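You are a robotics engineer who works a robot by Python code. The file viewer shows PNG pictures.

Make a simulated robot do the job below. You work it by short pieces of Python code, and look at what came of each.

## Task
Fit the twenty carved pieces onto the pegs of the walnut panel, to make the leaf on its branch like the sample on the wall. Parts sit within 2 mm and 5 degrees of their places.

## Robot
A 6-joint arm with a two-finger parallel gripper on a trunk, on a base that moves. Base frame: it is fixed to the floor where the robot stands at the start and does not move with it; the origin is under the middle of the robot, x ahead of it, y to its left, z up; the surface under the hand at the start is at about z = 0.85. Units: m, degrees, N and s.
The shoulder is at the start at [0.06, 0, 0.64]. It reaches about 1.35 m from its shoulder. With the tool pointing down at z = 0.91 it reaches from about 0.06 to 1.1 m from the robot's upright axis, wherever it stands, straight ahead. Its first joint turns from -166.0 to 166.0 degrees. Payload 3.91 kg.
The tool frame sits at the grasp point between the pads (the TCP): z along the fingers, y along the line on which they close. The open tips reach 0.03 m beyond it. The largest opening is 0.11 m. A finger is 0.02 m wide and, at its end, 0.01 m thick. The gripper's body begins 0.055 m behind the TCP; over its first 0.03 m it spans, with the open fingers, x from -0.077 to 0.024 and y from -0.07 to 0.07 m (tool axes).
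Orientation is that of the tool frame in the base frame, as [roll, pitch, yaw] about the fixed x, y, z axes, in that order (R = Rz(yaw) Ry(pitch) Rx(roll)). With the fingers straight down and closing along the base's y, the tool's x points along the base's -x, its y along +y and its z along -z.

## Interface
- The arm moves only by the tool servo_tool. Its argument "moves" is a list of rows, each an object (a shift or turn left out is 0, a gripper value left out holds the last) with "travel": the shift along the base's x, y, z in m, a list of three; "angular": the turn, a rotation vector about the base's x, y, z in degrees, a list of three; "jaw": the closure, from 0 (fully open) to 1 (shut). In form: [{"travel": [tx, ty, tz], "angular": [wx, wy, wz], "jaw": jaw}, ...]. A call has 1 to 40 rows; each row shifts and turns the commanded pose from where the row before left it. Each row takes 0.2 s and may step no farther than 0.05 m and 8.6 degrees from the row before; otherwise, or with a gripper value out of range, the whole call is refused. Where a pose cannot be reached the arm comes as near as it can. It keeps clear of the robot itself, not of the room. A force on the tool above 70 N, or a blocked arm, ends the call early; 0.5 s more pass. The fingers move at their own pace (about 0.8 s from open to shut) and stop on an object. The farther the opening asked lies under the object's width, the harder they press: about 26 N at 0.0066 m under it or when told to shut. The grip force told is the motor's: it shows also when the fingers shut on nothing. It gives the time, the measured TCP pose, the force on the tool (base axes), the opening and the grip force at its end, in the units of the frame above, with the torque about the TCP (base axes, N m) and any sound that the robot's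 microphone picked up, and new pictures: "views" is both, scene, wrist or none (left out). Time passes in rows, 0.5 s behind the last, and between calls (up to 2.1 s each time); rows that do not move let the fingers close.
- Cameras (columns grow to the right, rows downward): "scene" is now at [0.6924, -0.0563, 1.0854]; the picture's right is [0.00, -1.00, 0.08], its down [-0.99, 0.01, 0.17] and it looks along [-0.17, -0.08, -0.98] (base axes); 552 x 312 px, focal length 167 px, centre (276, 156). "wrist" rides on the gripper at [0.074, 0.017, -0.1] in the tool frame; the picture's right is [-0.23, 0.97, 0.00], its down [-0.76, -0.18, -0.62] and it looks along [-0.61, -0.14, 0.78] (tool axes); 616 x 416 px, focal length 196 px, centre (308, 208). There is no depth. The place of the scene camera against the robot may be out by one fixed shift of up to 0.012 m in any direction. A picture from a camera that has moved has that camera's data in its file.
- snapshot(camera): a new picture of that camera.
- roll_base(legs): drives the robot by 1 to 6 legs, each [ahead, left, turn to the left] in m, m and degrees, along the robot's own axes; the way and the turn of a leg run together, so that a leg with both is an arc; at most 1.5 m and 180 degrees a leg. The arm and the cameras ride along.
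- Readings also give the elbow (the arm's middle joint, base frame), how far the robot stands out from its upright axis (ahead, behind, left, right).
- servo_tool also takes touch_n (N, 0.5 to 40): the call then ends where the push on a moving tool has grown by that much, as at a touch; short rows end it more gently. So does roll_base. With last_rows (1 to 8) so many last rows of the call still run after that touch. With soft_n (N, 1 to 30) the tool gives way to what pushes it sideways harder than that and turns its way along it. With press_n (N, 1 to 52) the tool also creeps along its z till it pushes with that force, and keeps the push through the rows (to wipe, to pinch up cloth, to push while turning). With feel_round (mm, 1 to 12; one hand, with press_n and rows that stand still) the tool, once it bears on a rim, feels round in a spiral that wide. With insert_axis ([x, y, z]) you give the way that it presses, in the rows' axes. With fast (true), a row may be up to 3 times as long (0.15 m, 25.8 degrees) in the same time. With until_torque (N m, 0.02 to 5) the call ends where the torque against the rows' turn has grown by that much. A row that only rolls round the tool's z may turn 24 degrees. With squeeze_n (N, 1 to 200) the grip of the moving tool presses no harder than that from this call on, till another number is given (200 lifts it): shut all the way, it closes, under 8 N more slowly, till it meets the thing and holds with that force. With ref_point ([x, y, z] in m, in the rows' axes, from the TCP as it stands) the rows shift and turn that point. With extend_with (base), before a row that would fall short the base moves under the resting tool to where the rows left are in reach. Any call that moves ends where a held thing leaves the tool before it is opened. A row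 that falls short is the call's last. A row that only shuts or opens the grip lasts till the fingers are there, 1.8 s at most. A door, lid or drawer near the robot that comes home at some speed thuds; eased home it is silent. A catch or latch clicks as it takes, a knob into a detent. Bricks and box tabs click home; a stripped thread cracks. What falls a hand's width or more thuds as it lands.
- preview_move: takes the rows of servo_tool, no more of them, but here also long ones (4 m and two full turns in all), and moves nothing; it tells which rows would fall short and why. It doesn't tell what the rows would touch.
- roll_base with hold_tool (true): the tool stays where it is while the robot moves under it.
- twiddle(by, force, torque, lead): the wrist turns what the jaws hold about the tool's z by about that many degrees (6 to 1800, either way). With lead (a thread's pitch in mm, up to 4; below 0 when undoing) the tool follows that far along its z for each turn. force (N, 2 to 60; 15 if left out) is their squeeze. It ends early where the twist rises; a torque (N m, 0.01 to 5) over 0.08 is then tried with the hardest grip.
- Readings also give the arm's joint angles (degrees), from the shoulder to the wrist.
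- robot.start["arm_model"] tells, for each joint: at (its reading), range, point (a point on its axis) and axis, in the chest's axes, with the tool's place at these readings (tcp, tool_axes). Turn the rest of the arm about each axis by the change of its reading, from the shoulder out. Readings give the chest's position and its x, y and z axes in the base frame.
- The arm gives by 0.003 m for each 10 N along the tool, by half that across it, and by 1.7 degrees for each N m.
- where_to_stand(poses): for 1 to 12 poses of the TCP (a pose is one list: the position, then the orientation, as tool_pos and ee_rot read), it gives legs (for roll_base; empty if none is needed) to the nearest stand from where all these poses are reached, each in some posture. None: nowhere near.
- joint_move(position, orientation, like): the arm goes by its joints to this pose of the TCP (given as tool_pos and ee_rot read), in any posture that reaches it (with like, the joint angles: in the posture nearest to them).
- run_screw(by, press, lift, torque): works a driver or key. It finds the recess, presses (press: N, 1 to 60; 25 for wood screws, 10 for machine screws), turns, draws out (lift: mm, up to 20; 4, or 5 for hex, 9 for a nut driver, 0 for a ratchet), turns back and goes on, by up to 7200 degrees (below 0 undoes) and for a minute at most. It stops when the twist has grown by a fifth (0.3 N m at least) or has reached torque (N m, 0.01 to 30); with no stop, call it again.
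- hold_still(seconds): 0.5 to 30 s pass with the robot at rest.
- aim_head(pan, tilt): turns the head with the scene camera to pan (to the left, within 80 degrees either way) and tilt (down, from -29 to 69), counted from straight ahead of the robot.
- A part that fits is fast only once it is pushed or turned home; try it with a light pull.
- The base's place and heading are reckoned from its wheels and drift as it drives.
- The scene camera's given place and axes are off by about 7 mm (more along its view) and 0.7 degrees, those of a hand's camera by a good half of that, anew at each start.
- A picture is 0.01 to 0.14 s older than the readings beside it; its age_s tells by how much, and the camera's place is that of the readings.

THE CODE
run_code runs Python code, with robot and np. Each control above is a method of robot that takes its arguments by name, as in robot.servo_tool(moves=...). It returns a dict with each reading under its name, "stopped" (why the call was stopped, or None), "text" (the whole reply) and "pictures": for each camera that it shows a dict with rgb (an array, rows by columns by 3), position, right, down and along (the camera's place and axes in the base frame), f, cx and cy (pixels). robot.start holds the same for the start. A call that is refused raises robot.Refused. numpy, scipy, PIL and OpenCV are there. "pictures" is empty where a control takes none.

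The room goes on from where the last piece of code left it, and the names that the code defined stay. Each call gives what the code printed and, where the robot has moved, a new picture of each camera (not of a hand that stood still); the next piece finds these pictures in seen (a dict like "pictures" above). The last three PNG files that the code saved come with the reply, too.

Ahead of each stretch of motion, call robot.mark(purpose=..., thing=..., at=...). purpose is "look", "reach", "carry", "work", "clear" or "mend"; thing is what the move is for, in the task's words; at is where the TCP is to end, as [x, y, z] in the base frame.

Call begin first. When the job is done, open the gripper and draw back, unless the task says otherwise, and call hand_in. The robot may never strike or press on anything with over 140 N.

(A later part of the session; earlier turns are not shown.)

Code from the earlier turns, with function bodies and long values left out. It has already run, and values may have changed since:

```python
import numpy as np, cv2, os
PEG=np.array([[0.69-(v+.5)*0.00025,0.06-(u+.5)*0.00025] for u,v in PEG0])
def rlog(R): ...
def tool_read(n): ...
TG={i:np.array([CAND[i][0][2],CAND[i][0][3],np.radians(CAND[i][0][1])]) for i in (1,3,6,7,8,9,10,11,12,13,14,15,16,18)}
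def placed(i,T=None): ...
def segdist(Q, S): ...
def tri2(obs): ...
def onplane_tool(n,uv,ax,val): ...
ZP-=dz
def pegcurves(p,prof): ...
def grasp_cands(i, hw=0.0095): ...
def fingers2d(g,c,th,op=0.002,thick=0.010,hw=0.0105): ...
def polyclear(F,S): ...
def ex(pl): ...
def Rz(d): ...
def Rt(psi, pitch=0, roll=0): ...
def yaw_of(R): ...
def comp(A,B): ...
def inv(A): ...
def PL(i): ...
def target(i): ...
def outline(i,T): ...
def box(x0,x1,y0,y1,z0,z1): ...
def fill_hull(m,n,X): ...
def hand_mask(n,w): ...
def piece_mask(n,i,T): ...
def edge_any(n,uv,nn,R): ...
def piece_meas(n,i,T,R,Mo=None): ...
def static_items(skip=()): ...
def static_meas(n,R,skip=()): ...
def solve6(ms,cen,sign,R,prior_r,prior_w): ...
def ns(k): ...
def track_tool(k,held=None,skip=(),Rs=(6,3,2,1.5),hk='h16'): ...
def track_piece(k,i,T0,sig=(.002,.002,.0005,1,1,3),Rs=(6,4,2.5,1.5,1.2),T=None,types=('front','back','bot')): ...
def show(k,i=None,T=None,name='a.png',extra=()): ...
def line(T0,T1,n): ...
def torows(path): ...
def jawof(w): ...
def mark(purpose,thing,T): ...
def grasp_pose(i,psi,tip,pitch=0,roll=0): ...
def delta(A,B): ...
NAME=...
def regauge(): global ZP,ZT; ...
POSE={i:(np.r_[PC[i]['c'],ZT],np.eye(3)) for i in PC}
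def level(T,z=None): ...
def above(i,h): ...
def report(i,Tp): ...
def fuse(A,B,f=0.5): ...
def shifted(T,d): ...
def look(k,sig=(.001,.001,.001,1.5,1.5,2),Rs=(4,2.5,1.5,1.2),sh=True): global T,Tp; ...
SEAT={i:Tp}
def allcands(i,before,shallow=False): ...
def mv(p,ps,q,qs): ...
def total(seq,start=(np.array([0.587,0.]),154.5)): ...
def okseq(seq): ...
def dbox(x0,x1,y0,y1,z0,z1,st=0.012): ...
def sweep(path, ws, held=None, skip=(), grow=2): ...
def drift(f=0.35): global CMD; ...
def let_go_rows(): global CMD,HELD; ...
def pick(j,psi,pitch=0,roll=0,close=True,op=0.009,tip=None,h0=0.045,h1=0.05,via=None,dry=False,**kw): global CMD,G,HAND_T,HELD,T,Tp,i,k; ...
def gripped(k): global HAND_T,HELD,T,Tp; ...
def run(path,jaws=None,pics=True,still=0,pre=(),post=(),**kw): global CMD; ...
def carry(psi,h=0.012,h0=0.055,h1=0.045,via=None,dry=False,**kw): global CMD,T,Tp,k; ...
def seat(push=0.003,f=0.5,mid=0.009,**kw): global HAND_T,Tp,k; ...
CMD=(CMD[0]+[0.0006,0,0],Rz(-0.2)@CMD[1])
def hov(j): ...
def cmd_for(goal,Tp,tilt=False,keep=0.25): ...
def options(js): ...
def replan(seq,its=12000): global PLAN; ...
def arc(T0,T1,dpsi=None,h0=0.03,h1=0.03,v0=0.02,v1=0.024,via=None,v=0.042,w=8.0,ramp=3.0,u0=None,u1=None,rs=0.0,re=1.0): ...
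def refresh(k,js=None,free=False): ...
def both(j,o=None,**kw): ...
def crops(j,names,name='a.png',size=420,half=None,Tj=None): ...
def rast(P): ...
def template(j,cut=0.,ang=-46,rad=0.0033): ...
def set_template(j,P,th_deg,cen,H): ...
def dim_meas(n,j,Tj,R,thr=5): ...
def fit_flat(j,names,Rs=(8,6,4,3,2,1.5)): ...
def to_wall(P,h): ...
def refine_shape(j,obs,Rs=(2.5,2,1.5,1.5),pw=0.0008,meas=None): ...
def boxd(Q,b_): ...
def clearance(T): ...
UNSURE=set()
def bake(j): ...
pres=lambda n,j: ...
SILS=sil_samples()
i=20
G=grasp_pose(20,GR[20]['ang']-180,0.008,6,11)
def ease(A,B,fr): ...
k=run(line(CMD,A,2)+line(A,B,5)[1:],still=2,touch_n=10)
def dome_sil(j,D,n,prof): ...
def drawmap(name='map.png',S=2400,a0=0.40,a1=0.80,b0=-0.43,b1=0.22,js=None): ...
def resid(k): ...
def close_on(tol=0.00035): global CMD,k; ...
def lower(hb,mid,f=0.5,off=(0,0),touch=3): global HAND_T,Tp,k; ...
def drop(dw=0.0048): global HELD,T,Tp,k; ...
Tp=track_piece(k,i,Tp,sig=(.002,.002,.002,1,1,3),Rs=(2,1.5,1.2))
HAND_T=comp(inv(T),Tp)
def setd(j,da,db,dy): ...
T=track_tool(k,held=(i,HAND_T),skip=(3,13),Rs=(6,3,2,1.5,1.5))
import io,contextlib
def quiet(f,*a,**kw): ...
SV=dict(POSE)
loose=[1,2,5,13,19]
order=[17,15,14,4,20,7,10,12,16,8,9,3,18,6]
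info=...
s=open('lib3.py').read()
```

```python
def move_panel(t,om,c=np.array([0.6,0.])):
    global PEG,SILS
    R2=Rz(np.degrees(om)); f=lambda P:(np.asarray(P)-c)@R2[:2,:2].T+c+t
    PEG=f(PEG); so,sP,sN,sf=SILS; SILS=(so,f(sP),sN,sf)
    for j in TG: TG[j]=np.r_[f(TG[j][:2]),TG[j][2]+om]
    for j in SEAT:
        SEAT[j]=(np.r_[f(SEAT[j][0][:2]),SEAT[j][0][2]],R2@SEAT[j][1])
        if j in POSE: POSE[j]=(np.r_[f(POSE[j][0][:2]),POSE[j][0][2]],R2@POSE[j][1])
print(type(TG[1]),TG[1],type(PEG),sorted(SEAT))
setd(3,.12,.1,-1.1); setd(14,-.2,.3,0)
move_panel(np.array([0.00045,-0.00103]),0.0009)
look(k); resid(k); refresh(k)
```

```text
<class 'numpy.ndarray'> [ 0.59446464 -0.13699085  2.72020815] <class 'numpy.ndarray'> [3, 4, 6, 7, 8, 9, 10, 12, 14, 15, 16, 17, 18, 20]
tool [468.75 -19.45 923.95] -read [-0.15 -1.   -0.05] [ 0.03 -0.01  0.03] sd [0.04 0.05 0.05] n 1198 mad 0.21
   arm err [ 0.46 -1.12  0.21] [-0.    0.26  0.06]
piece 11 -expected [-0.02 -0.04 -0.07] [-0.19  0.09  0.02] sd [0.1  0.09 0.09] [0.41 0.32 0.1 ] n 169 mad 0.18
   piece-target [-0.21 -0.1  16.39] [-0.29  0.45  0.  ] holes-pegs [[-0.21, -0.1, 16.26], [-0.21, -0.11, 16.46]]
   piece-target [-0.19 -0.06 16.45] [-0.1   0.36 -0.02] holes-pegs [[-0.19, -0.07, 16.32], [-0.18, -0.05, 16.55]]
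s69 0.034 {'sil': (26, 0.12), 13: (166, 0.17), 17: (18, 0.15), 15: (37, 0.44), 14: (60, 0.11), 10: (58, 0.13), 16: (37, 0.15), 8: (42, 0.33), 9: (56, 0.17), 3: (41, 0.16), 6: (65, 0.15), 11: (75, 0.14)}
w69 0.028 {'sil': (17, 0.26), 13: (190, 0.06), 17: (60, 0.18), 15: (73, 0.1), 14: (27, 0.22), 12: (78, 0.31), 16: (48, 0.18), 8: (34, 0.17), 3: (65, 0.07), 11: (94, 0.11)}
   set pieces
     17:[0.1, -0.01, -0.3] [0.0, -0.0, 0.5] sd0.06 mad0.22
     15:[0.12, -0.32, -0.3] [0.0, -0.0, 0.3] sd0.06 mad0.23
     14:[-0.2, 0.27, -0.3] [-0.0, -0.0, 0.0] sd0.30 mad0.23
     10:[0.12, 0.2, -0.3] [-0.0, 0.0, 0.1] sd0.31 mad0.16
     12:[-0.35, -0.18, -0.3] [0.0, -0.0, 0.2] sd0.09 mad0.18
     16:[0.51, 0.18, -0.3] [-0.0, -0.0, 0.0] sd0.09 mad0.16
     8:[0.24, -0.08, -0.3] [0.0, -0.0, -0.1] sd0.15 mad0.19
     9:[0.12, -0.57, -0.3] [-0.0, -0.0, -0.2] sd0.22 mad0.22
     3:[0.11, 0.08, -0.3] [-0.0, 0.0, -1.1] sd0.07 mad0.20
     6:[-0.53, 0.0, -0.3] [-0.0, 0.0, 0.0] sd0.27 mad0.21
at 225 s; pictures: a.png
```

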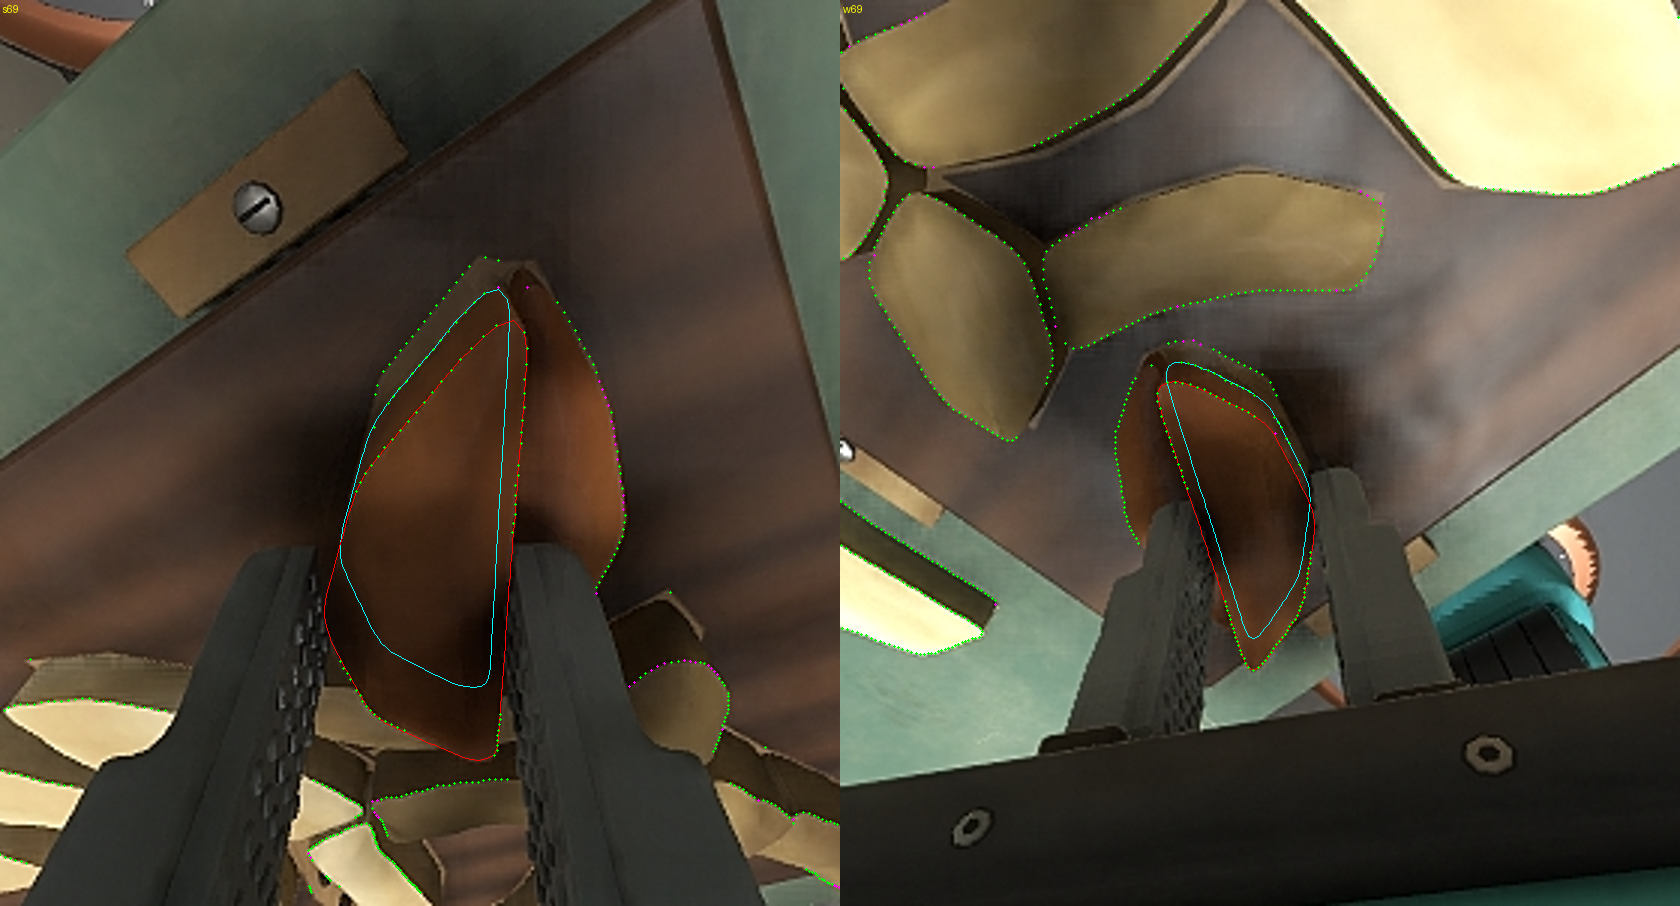

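```python
lower(0.0062,0.0125)
```

```text
== t 226.1 rows 7 pic 70 (0.037, 'head/low') F [ 0.2  0.3 -0.7] M [-0.01 -0.02  0.  ] w 0.0261 25.6 J6 -154.8 out 0.064 yaw -55.7 []
tool [468.76 -20.   914.31] -read [-0.2   0.51  0.11] [0.03 0.   0.02] sd [0.04 0.05 0.04] n 1028 mad 0.22
   arm err [-0.07 -0.92  0.63] [-0.01  0.08 -0.01]
piece 11 -expected [-0.02 -0.03 -0.02] [-0.09  0.06  0.02] sd [0.08 0.08 0.09] [0.34 0.26 0.1 ] n 185 mad 0.17
   piece-target [-0.22 -0.67  6.75] [-0.29  0.48 -0.01] holes-pegs [[-0.22, -0.67, 6.61], [-0.22, -0.67, 6.84]]
   piece-target [-0.2  -0.64  6.78] [-0.2   0.42 -0.02] holes-pegs [[-0.2, -0.65, 6.64], [-0.19, -0.63, 6.87]]
at 226 s; pictures: scene, wrist, a.png
```

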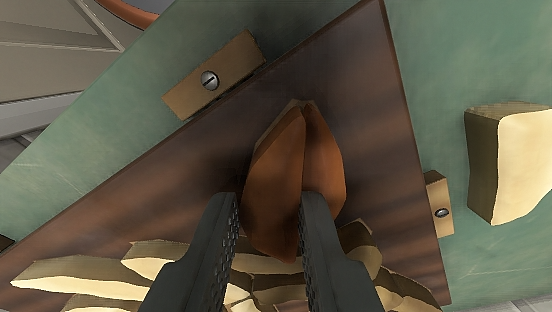

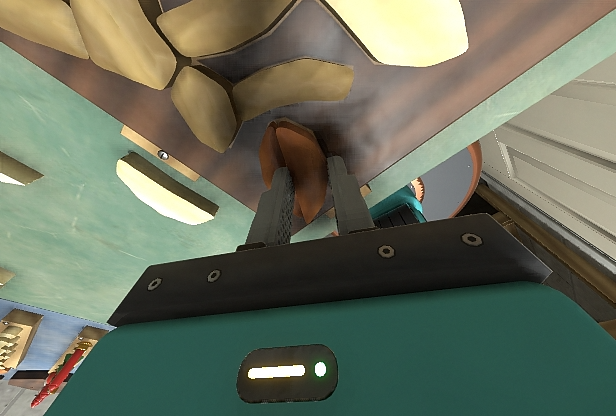

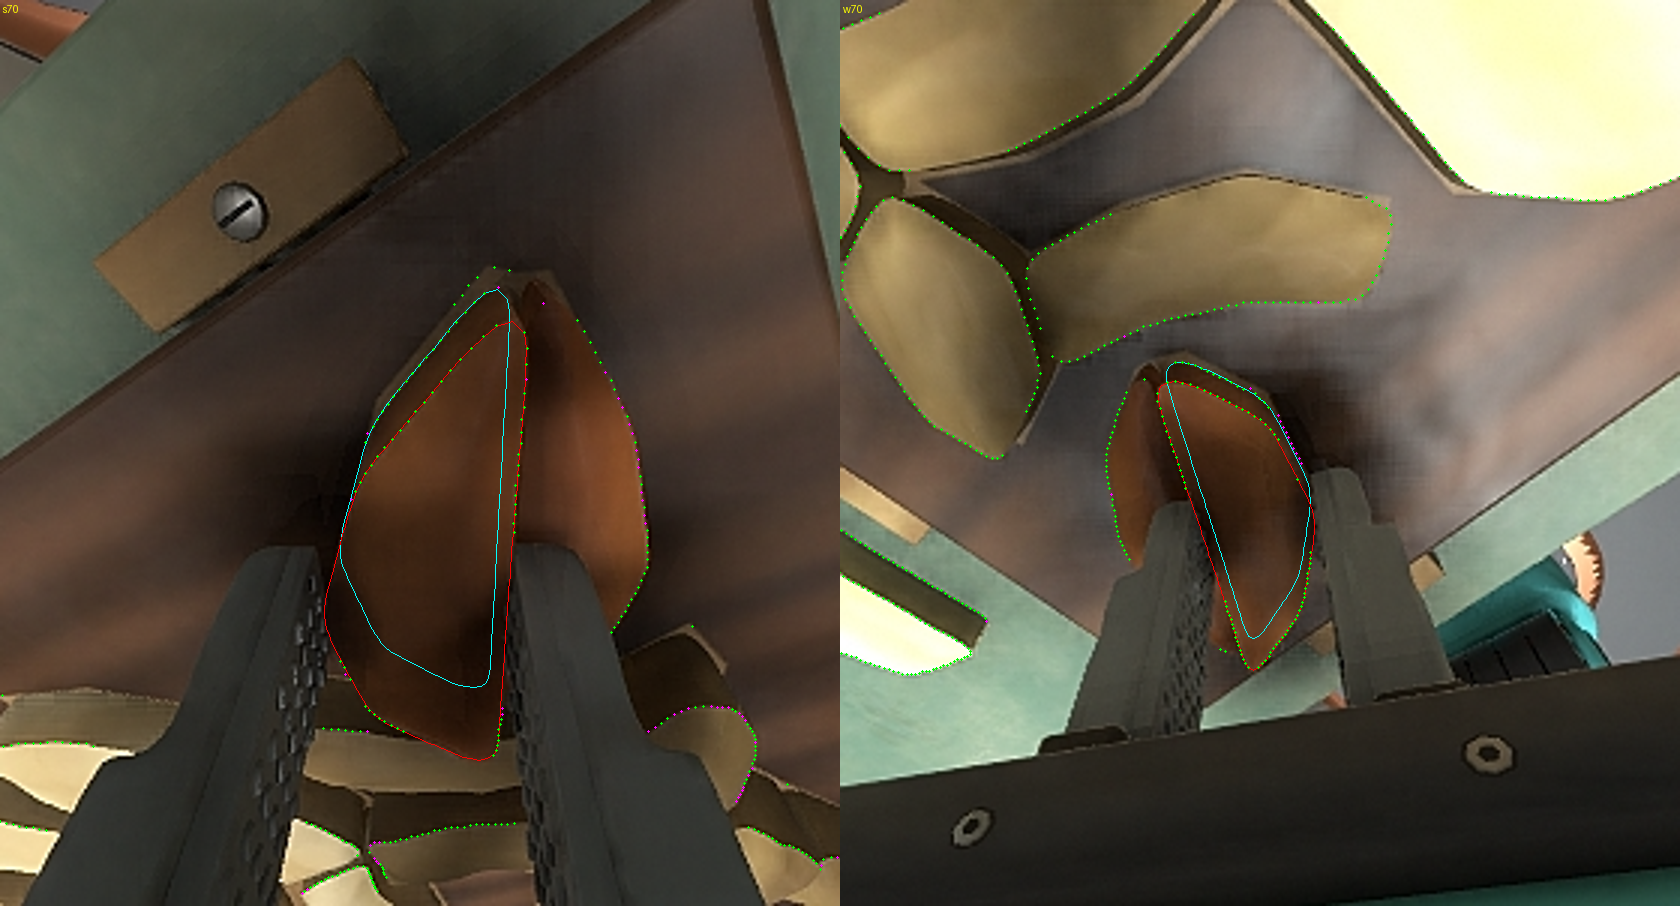

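```python
def ease_down(dz,touch=2,gain=0.9,off=(0,0)):
    global k
    Q=fuse(comp(T,HAND_T),Tp,0.5); d=(target(i)[0]+[off[0],off[1],0]-Q[0])*gain; d[2]=0
    A=shifted(CMD,d+[0,0,-dz*0.2]); B=shifted(CMD,d+[0,0,-dz]); mark('work',NAME[i],B)
    k=run([CMD]+line(A,B,max(1,int(np.ceil(dz/0.001)))),still=2,touch_n=touch); look(k)
ease_down(0.002)
```

```text
== t 227.3 rows 5 pic 71 (0.035, 'head/low') F [-0.  0. -0.] M [ 0.02 -0.01  0.01] w 0.0261 26.1 J6 -154.7 out 0.065 yaw -55.7 []
tool [468.85 -19.23 913.29] -read [ 0.77  0.57 -0.21] [0.03 0.   0.02] sd [0.04 0.05 0.05] n 989 mad 0.22
   arm err [-0.17 -0.73  1.61] [-0.01  0.08 -0.  ]
piece 11 -expected [-0.02 -0.    0.  ] [0.08 0.03 0.02] sd [0.08 0.07 0.09] [0.32 0.25 0.09] n 178 mad 0.16
   piece-target [-0.13  0.13  5.77] [-0.12  0.45 -0.  ] holes-pegs [[-0.13, 0.13, 5.6], [-0.13, 0.13, 5.89]]
   piece-target [-0.1   0.13  5.76] [-0.2   0.42 -0.02] holes-pegs [[-0.11, 0.13, 5.62], [-0.1, 0.14, 5.85]]
at 227 s; pictures: scene, wrist, a.png
```

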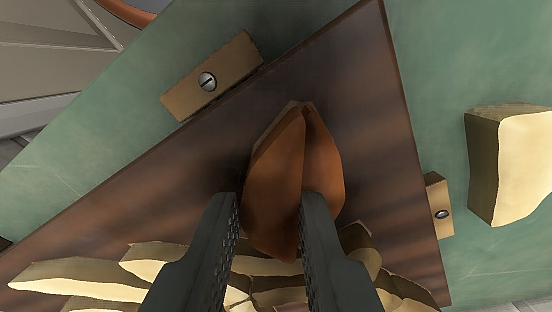

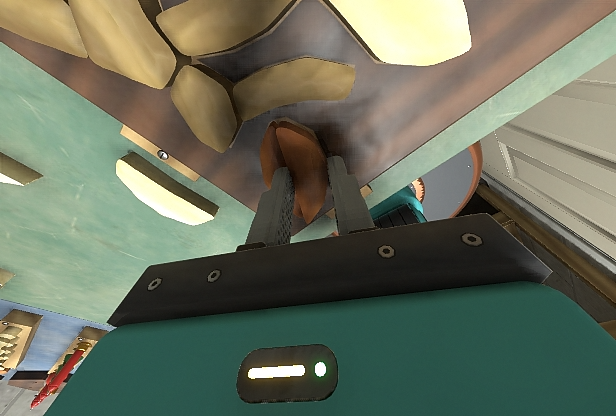

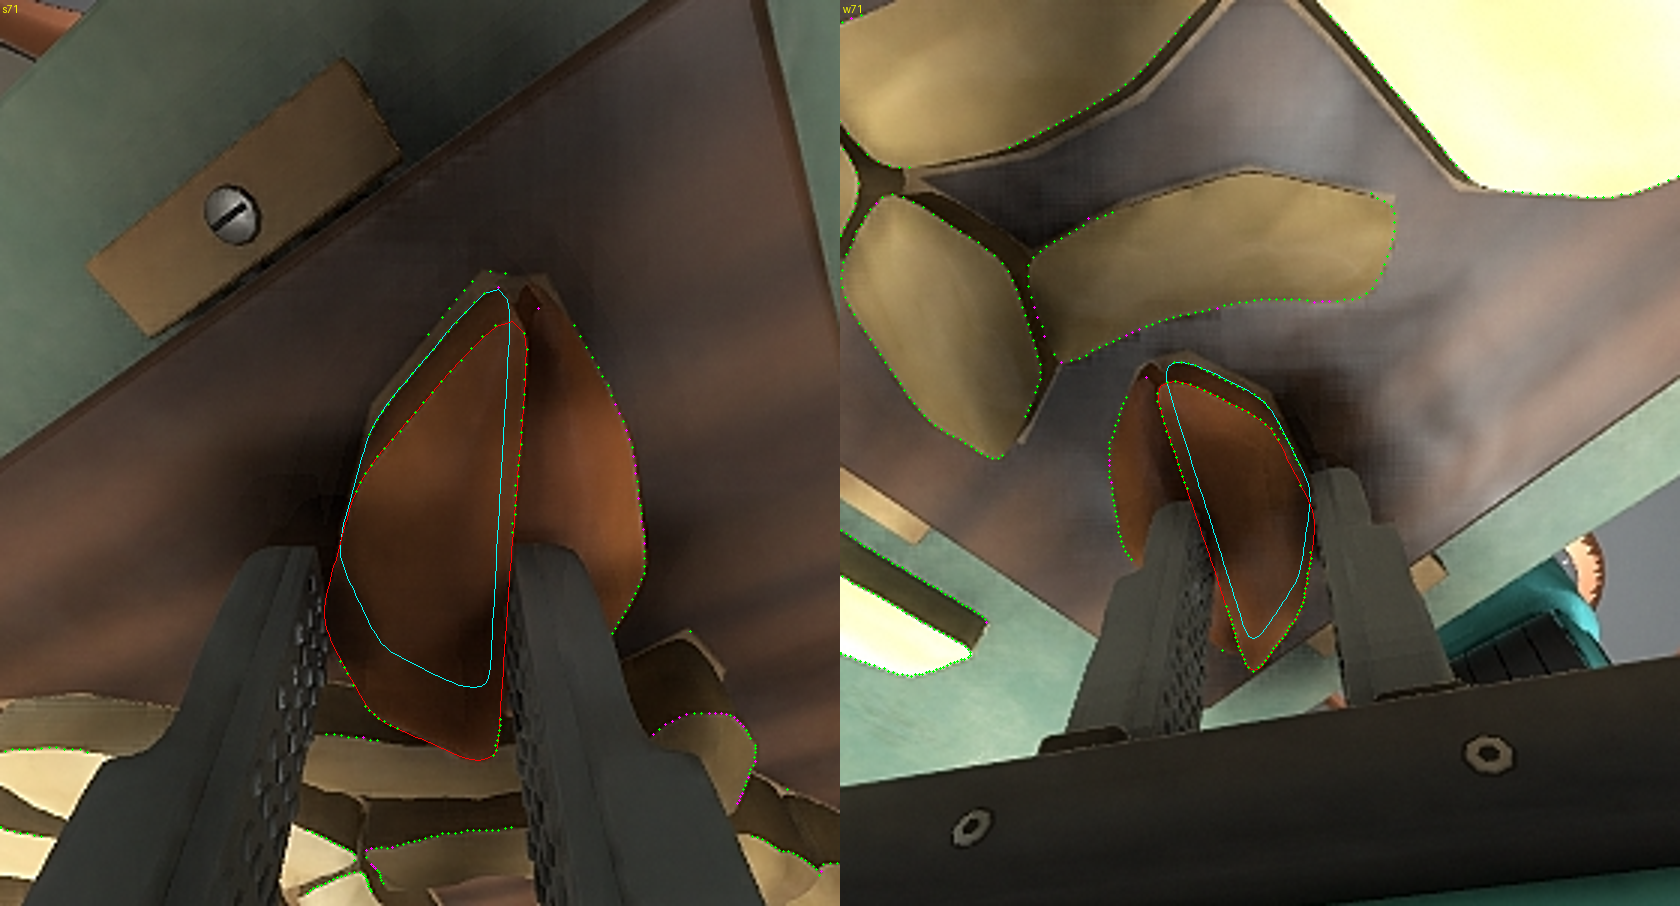

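```python
drop()
```

```text
== t 228.1 rows 2 pic 72 (0.035, 'head/low') F [ 0.2  0.2 -0. ] M [ 0.02  0.02 -0.04] w 0.031 0.0 J6 -154.8 out 0.065 yaw -55.7 []
tool [468.41 -19.45 913.27] -read [ 0.73  0.65 -0.13] [0.01 0.04 0.01] sd [0.05 0.05 0.05] n 994 mad 0.22
piece 11 -expected [-0.01  0.03  0.01] [ 0.18 -0.04 -0.27] sd [0.08 0.08 0.09] [0.36 0.26 0.1 ] n 231 mad 0.19
   piece-target [-0.12  0.16 -0.29] [ 0.18 -0.04 -0.28] holes-pegs [[-0.18, 0.05, -0.31], [-0.05, 0.26, -0.25]]
at 228 s; pictures: scene, wrist, a.png
```

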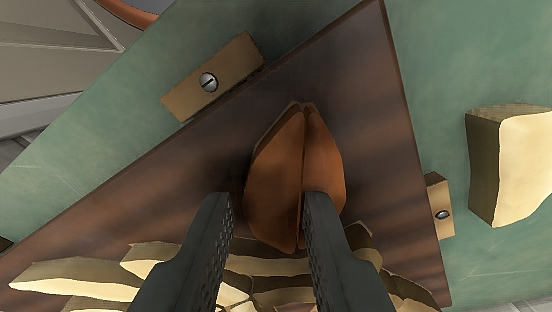

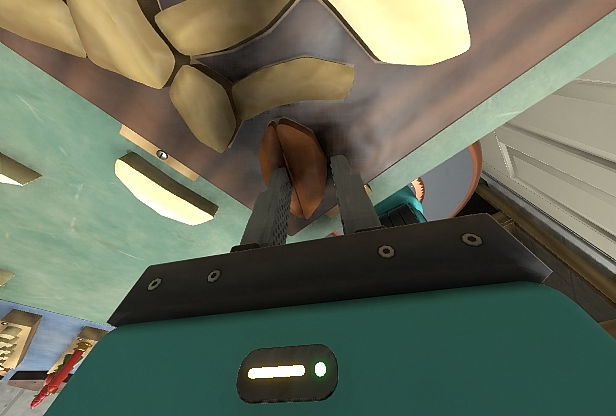

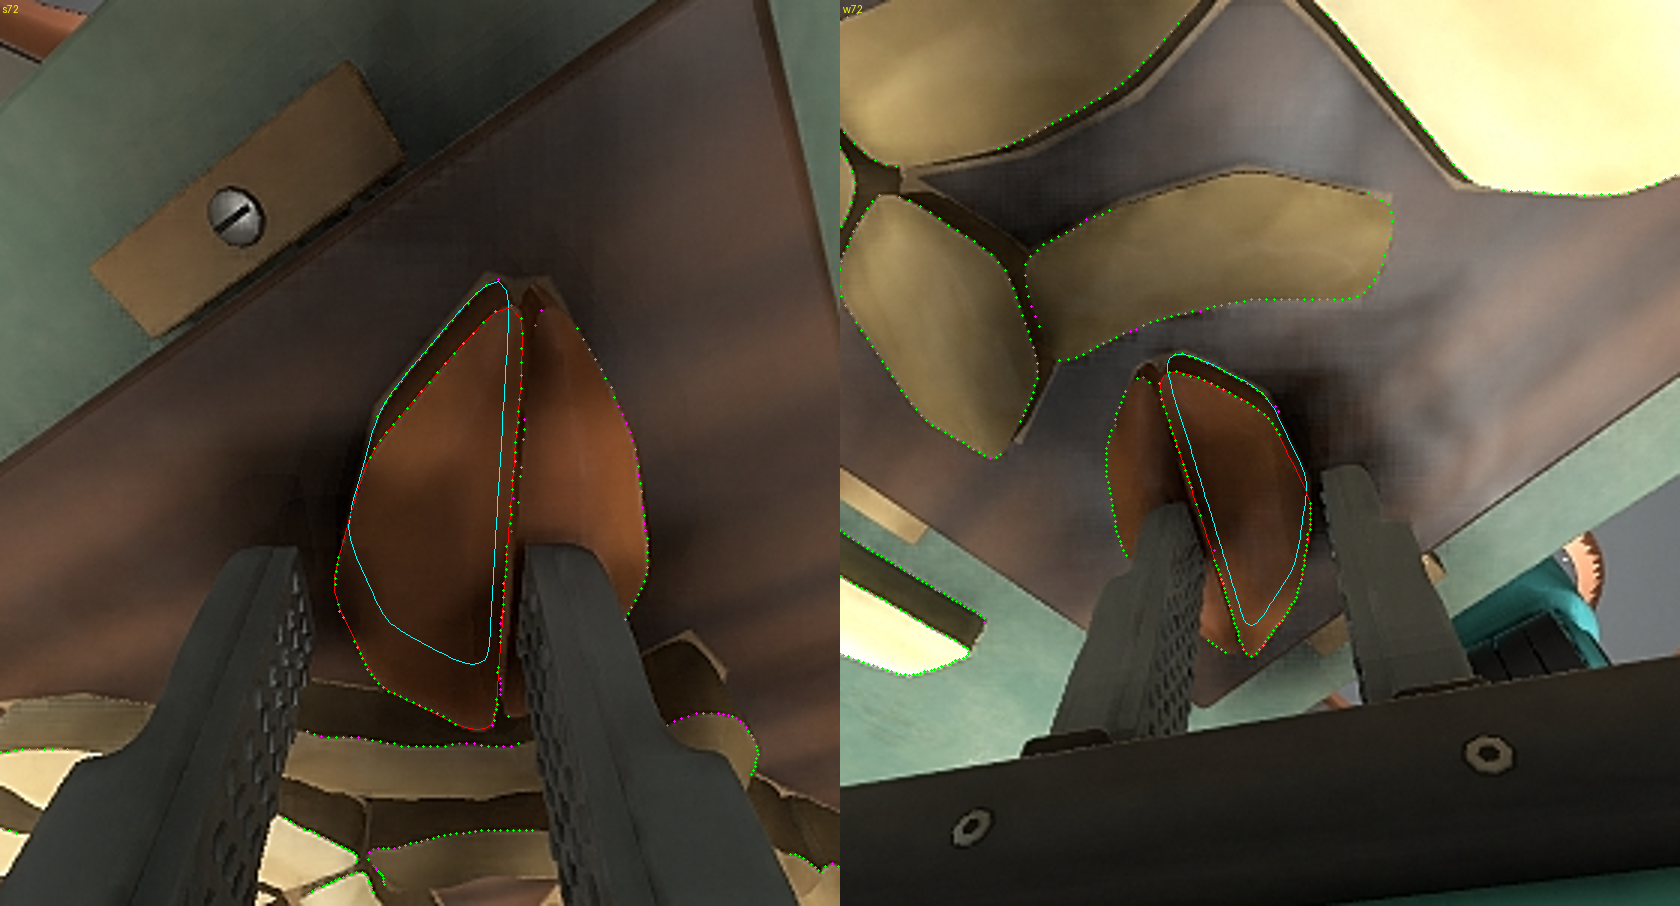

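```python
drift()
s=open('lib4.py').read(); s=s[s.index('def pick('):s.index('def gripped')].replace("sw['finger'][0]<0 ","sw['finger'][0]<-0.0004 ").replace("sw=sweep(path,[w0]*3+[w1],grow=1)","sw=sweep(path[1:],[w0]*2+[w1],grow=1) if prev is None else sweep(path,[w0]*3+[w1],grow=1)")
exec(s); open('lib6.py','a').write(s)
s2='''
def close_on(tol=0.0004):
    global k,CMD
    e=G[0]-T[0]; y=G[1][:,1]; d=np.array([0,0,e[2] if abs(e[2])>tol else 0])+(y*(e@y) if abs(e@y)>0.0015 else 0)
    N=(CMD[0]+d,CMD[1]); print('trim',(d*1000).round(2)); mark('reach',NAME[i],G)
    if np.linalg.norm(d)>0: k=run([CMD,N],post=[{},{},{'jaw':1.0},{}])
    else: k=run([CMD,CMD],{0:1.0},post=[{}])
    gripped(k)
'''
exec(s2); open('lib6.py','a').write(s2)
pick(5,177.0,0,close=False)
```

```text
sweep {'finger': (0.0086, 0), 'piece': (1,)} rows 13 (0.0199, 'cam/back')
== t 231.2 rows 14 pic 73 (0.0199, 'cam/back') F [-0.   0.3 -0.1] M [-0.    0.01  0.02] w 0.0362 0.1 J6 -163.3 out 0.082 yaw -27.1 []
tool [670.56 177.7  890.96] -read [ 0.87 -0.03 -0.04] [-0.02  0.   -0.01] sd [0.05 0.02 0.04] n 597 mad 0.18
   arm err [-0.02 -0.26 -1.39] [-0.03 -0.2   0.29]
at 231 s; pictures: scene, wrist, a.png
```

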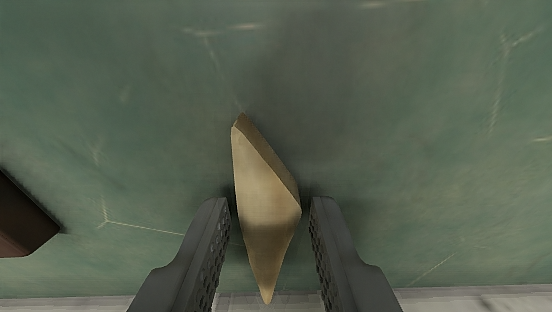

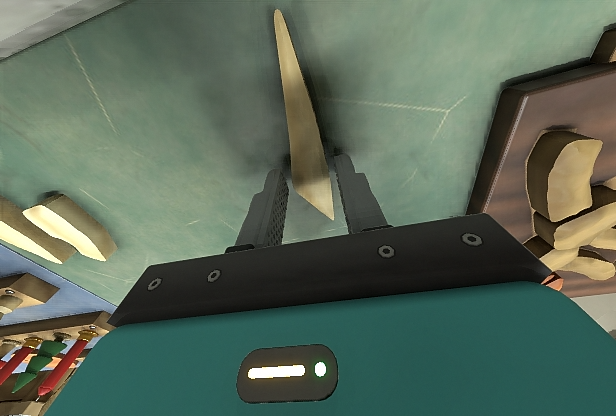

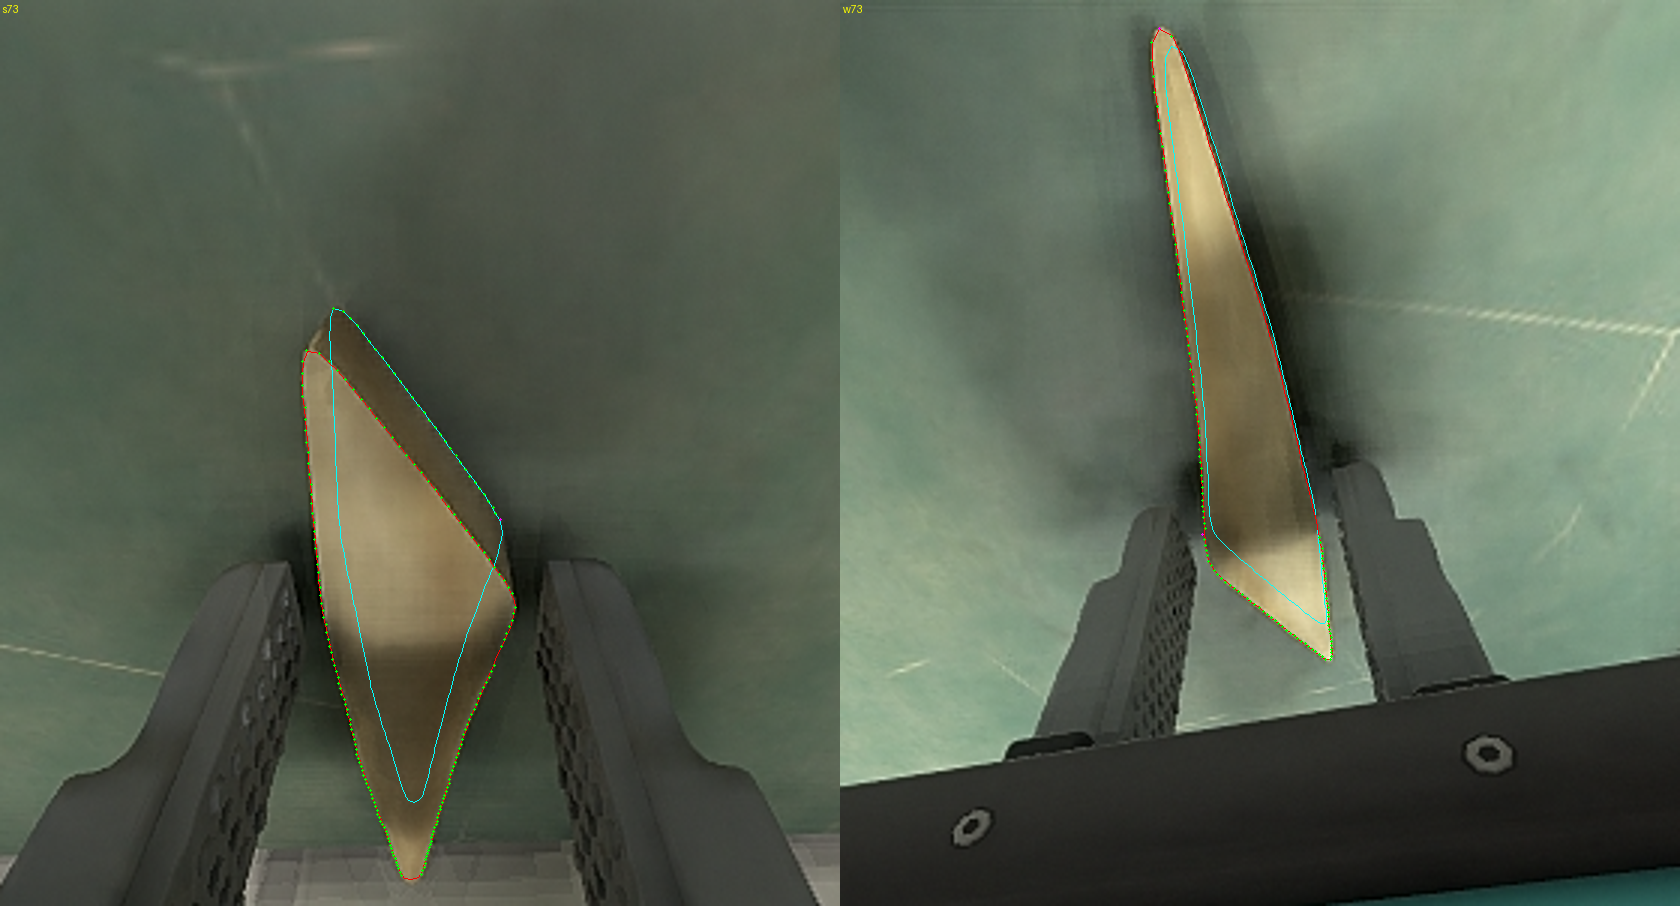

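```python
G=shifted(G,[0,0,-0.0004]); close_on()
Tp=track_piece(k,i,Tp,sig=(.002,.002,.002,1,1,3),Rs=(2,1.5,1.2)); print(((T[0]+T[1]@[0,0,.03]-Tp[0])[2]*1000).round(2),hov(5))
```

```text
trim [0.   0.   0.99]
== t 232.5 rows 5 pic 74 (0.0199, 'cam/back') F [ 0.1 -0.3  0.1] M [ 0.01 -0.02 -0.01] w 0.0271 26.1 J6 -163.3 out 0.080 yaw -27.1 []
tool [670.84 177.95 892.23] -read [-0.88 -0.15  0.33] [-0.02 -0.   -0.02] sd [0.1  0.23 0.06] n 274 mad 0.20
   arm err [ 0.25 -0.01 -1.11] [-0.02 -0.1   0.28] width 0.0271 0.0276
piece 5 -expected [ 0.17 -0.37  0.49] [-0.16  0.13  0.3 ] sd [0.07 0.08 0.07] [0.33 0.1  0.04] n 258 mad 0.12
piece 5 -expected [ 0.26 -0.36  0.28] [-0.02  0.1   0.33] sd [0.07 0.05 0.06] [0.17 0.09 0.04] n 261 mad 0.19
   tips over its bottom 12.1
piece 5 -expected [-0.09 -0.01  0.21] [-0.12  0.03 -0.03] sd [0.07 0.08 0.07] [0.32 0.1  0.04] n 258 mad 0.12
11.89 0.018482014263348667
at 233 s; pictures: scene, wrist, a.png
```

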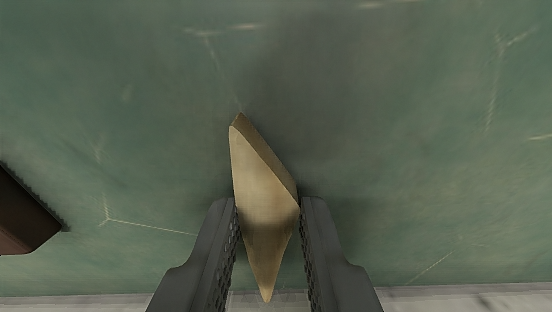

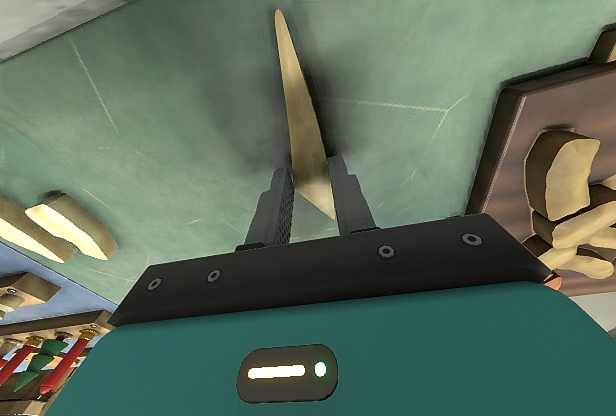

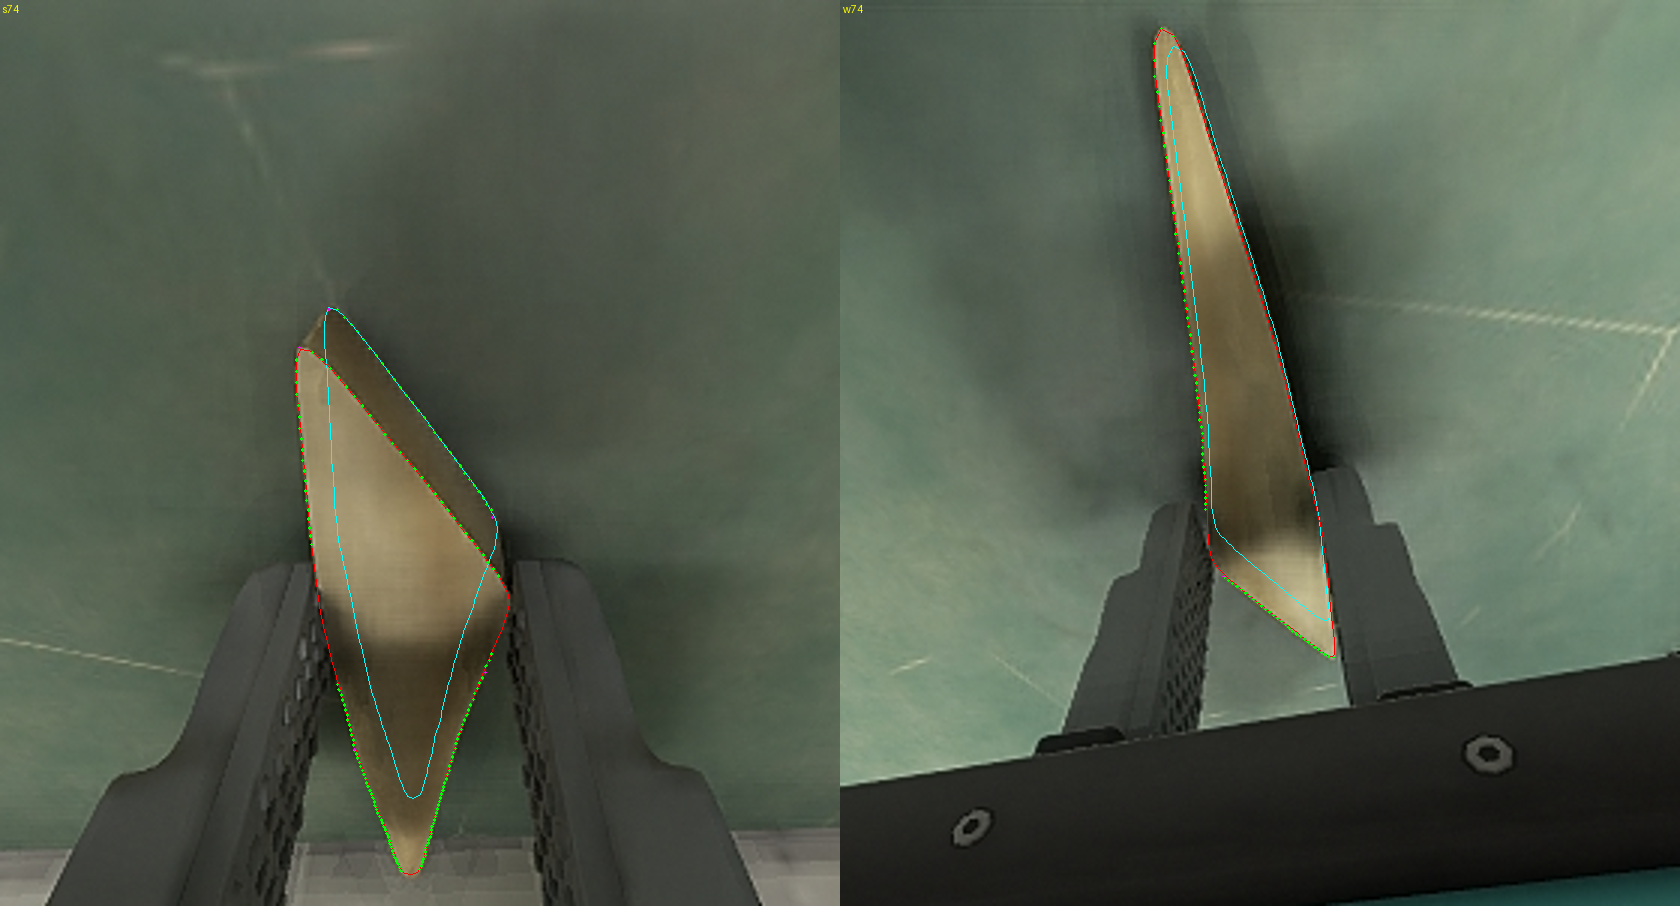

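```python
HAND_T=comp(inv(T),Tp)
p=carry(37.5,h=hov(5),dry=True); print([clearance(X)[0] for X in p])
if min(clearance(X)[0] for X in p)>0.010:
    carry(37.5,h=hov(5)); refresh(k); resid(k)
```

```text
sweep {'finger': (0.0126, 21), 'piece': (0.0113, 1)} rows 22 (0.0199, 'cam/back')
every row is in reach
[0.0199, 0.0199, 0.02, 0.0268, 0.0339, 0.0349, 0.0381, 0.0427, 0.0604, 0.0728, 0.0811, 0.0849, 0.0863, 0.0874, 0.0884, 0.0892, 0.0896, 0.0895, 0.0882, 0.0835, 0.0691, 0.0568, 0.0513]
sweep {'finger': (0.0126, 21), 'piece': (0.0113, 1)} rows 22 (0.0199, 'cam/back')
== t 237.9 rows 23 pic 75 (0.0199, 'cam/back') F [ 0.5  0.2 -0.1] M [-0.02 -0.02  0.  ] w 0.0271 25.9 J6 -60.6 out 0.114 yaw -166.7 []
tool [ 513.15 -170.98  928.77] -read [0.76 0.46 0.57] [ 0.03 -0.08  0.04] sd [0.05 0.05 0.04] n 1275 mad 0.17
   arm err [ 0.96 -1.08  0.31] [-0.33  0.12  0.22]
piece 5 -expected [ 0.09 -0.03 -0.09] [ 0.04 -0.11 -0.01] sd [0.08 0.07 0.07] [0.28 0.19 0.05] n 247 mad 0.18
   piece-target [ 0.99 -1.41 18.77] [-0.3   0.01  0.21] holes-pegs [[1.01, -1.44, 18.8], [0.92, -1.32, 18.66]]
   piece-target [ 0.9  -1.38 18.87] [-0.33  0.12  0.22] holes-pegs [[0.92, -1.41, 18.91], [0.82, -1.29, 18.7]]
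   set pieces
     4:[0.19, 0.13, -0.3] [0.0, 0.0, 0.2] sd0.05 mad0.19
     7:[0.49, -0.38, -0.29] [0.0, -0.0, -0.0] sd0.07 mad0.20
     10:[0.02, 0.2, -0.3] [0.0, 0.0, 0.1] sd0.08 mad0.17
     12:[-0.66, -0.03, -0.29] [-0.0, 0.0, 0.6] sd0.11 mad0.42
     3:[0.1, 0.03, -0.29] [0.0, 0.0, -1.2] sd0.06 mad0.21
     18:[-0.15, 0.18, -0.3] [-0.0, 0.0, 0.4] sd0.06 mad0.22
     6:[-0.58, -0.01, -0.3] [-0.0, 0.0, -0.1] sd0.06 mad0.17
     11:[0.03, 0.23, -0.3] [0.0, -0.0, -0.2] sd0.18 mad0.40
s75 0.035 {'sil': (59, 0.07), 'peg': (2, 0.05), 4: (109, 0.13), 7: (54, 0.08), 10: (44, 0.07), 12: (26, 0.71), 9: (20, 0.2), 3: (73, 0.28), 18: (90, 0.14), 6: (65, 0.22), 5: (169, 0.11)}
w75 0.03 {'sil': (49, 0.06), 4: (30, 0.1), 7: (90, 0.13), 10: (103, 0.11), 12: (51, 0.19), 3: (89, 0.08), 18: (91, 0.11), 6: (135, 0.09), 11: (95, 0.21), 5: (78, 0.12)}
at 238 s; pictures: scene, wrist, a.png
```

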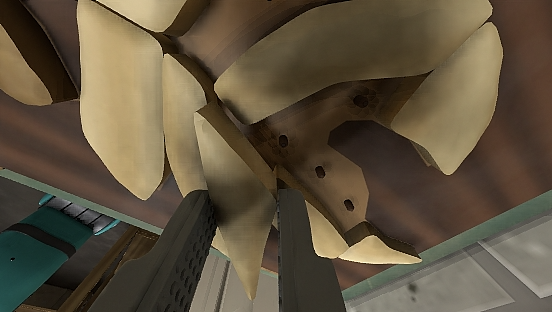

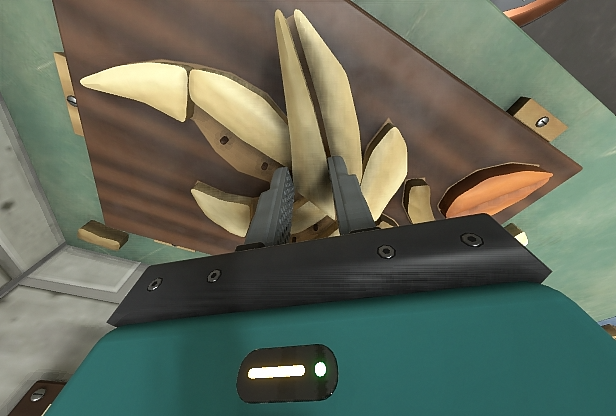

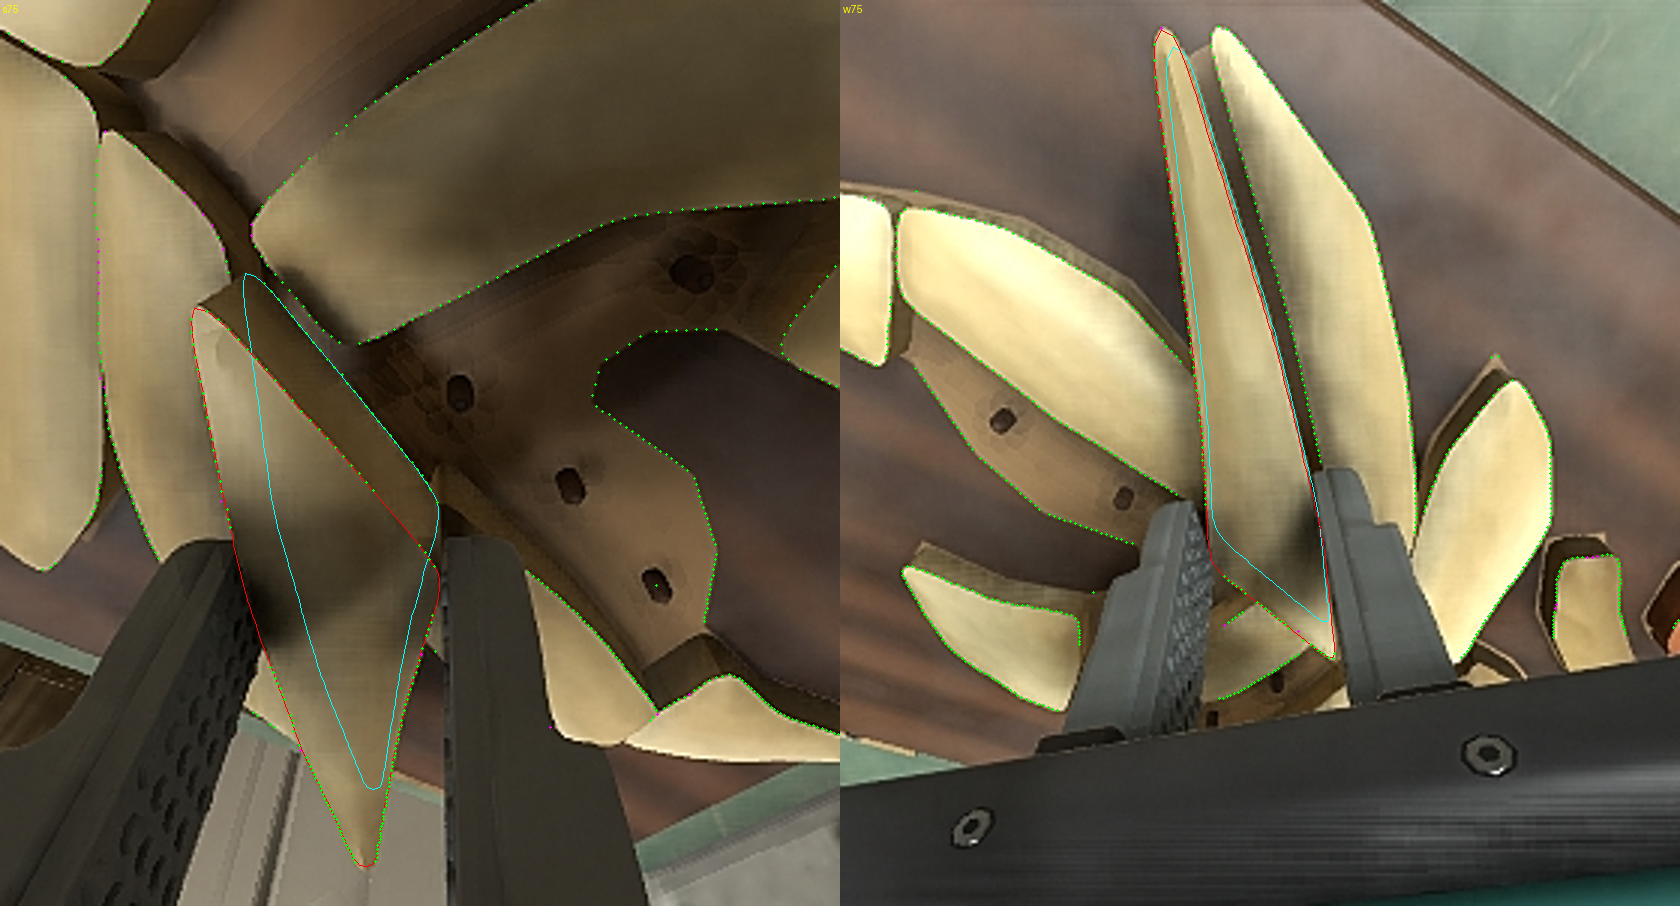

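```python
from scipy.spatial import cKDTree
def gaps(j,X):
    O=outline(j,X); O=np.vstack([O+(np.roll(O,-1,0)-O)*f for f in (0,.25,.5,.75)]); out={}
    for q in SEAT:
        if q==j or q not in POSE: continue
        Pq=outline(q,POSE[q]).astype(np.float64); d,ix=cKDTree(Pq).query(O)
        if d.min()>0.005: continue
        c=(Pq*1000).astype(np.float32); out[q]=round(min(-cv2.pointPolygonTest(c,(float(p[0]*1000),float(p[1]*1000)),True) for p in O[d<0.006]),2)
    return out
for j in (5,1,2,13,19): print(j,gaps(j,target(j)))
lower(0.0053,0.0148,off=(-0.0001,0))
print(gaps(i,Tp))
```

```text
5 {4: 1.43, 10: 1.06, 6: 1.5}
1 {4: 1.15, 9: 0.67, 3: 4.89, 6: 1.7}
2 {4: 1.33, 18: 1.07}
13 {7: 1.67, 10: 1.29}
19 {17: 1.19, 20: 1.36}
== t 239.7 rows 8 pic 76 (0.0376, 'head/low') F [ 0.5 -1.   0.1] M [ 0.03 -0.05 -0.02] w 0.0271 25.8 J6 -60.5 out 0.113 yaw -166.7 []
tool [ 511.43 -169.6   915.  ] -read [ 0.24 -0.8   0.5 ] [0.05 0.05 0.  ] sd [0.04 0.04 0.03] n 1044 mad 0.17
   arm err [-0.54 -0.14 -0.2 ] [-0.07 -0.14  0.22]
piece 5 -expected [ 0.08 -0.01 -0.01] [-0.03 -0.08  0.  ] sd [0.09 0.08 0.07] [0.35 0.22 0.05] n 235 mad 0.17
   piece-target [-0.58 -0.03  5.  ] [-0.36 -0.17  0.18] holes-pegs [[-0.56, -0.05, 5.01], [-0.64, 0.05, 4.94]]
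   piece-target [-0.66 -0.02  5.01] [-0.33 -0.09  0.18] holes-pegs [[-0.64, -0.04, 5.03], [-0.72, 0.06, 4.94]]
{4: 2.11, 10: 1.28, 6: 1.08}
at 240 s; pictures: scene, wrist, a.png
```

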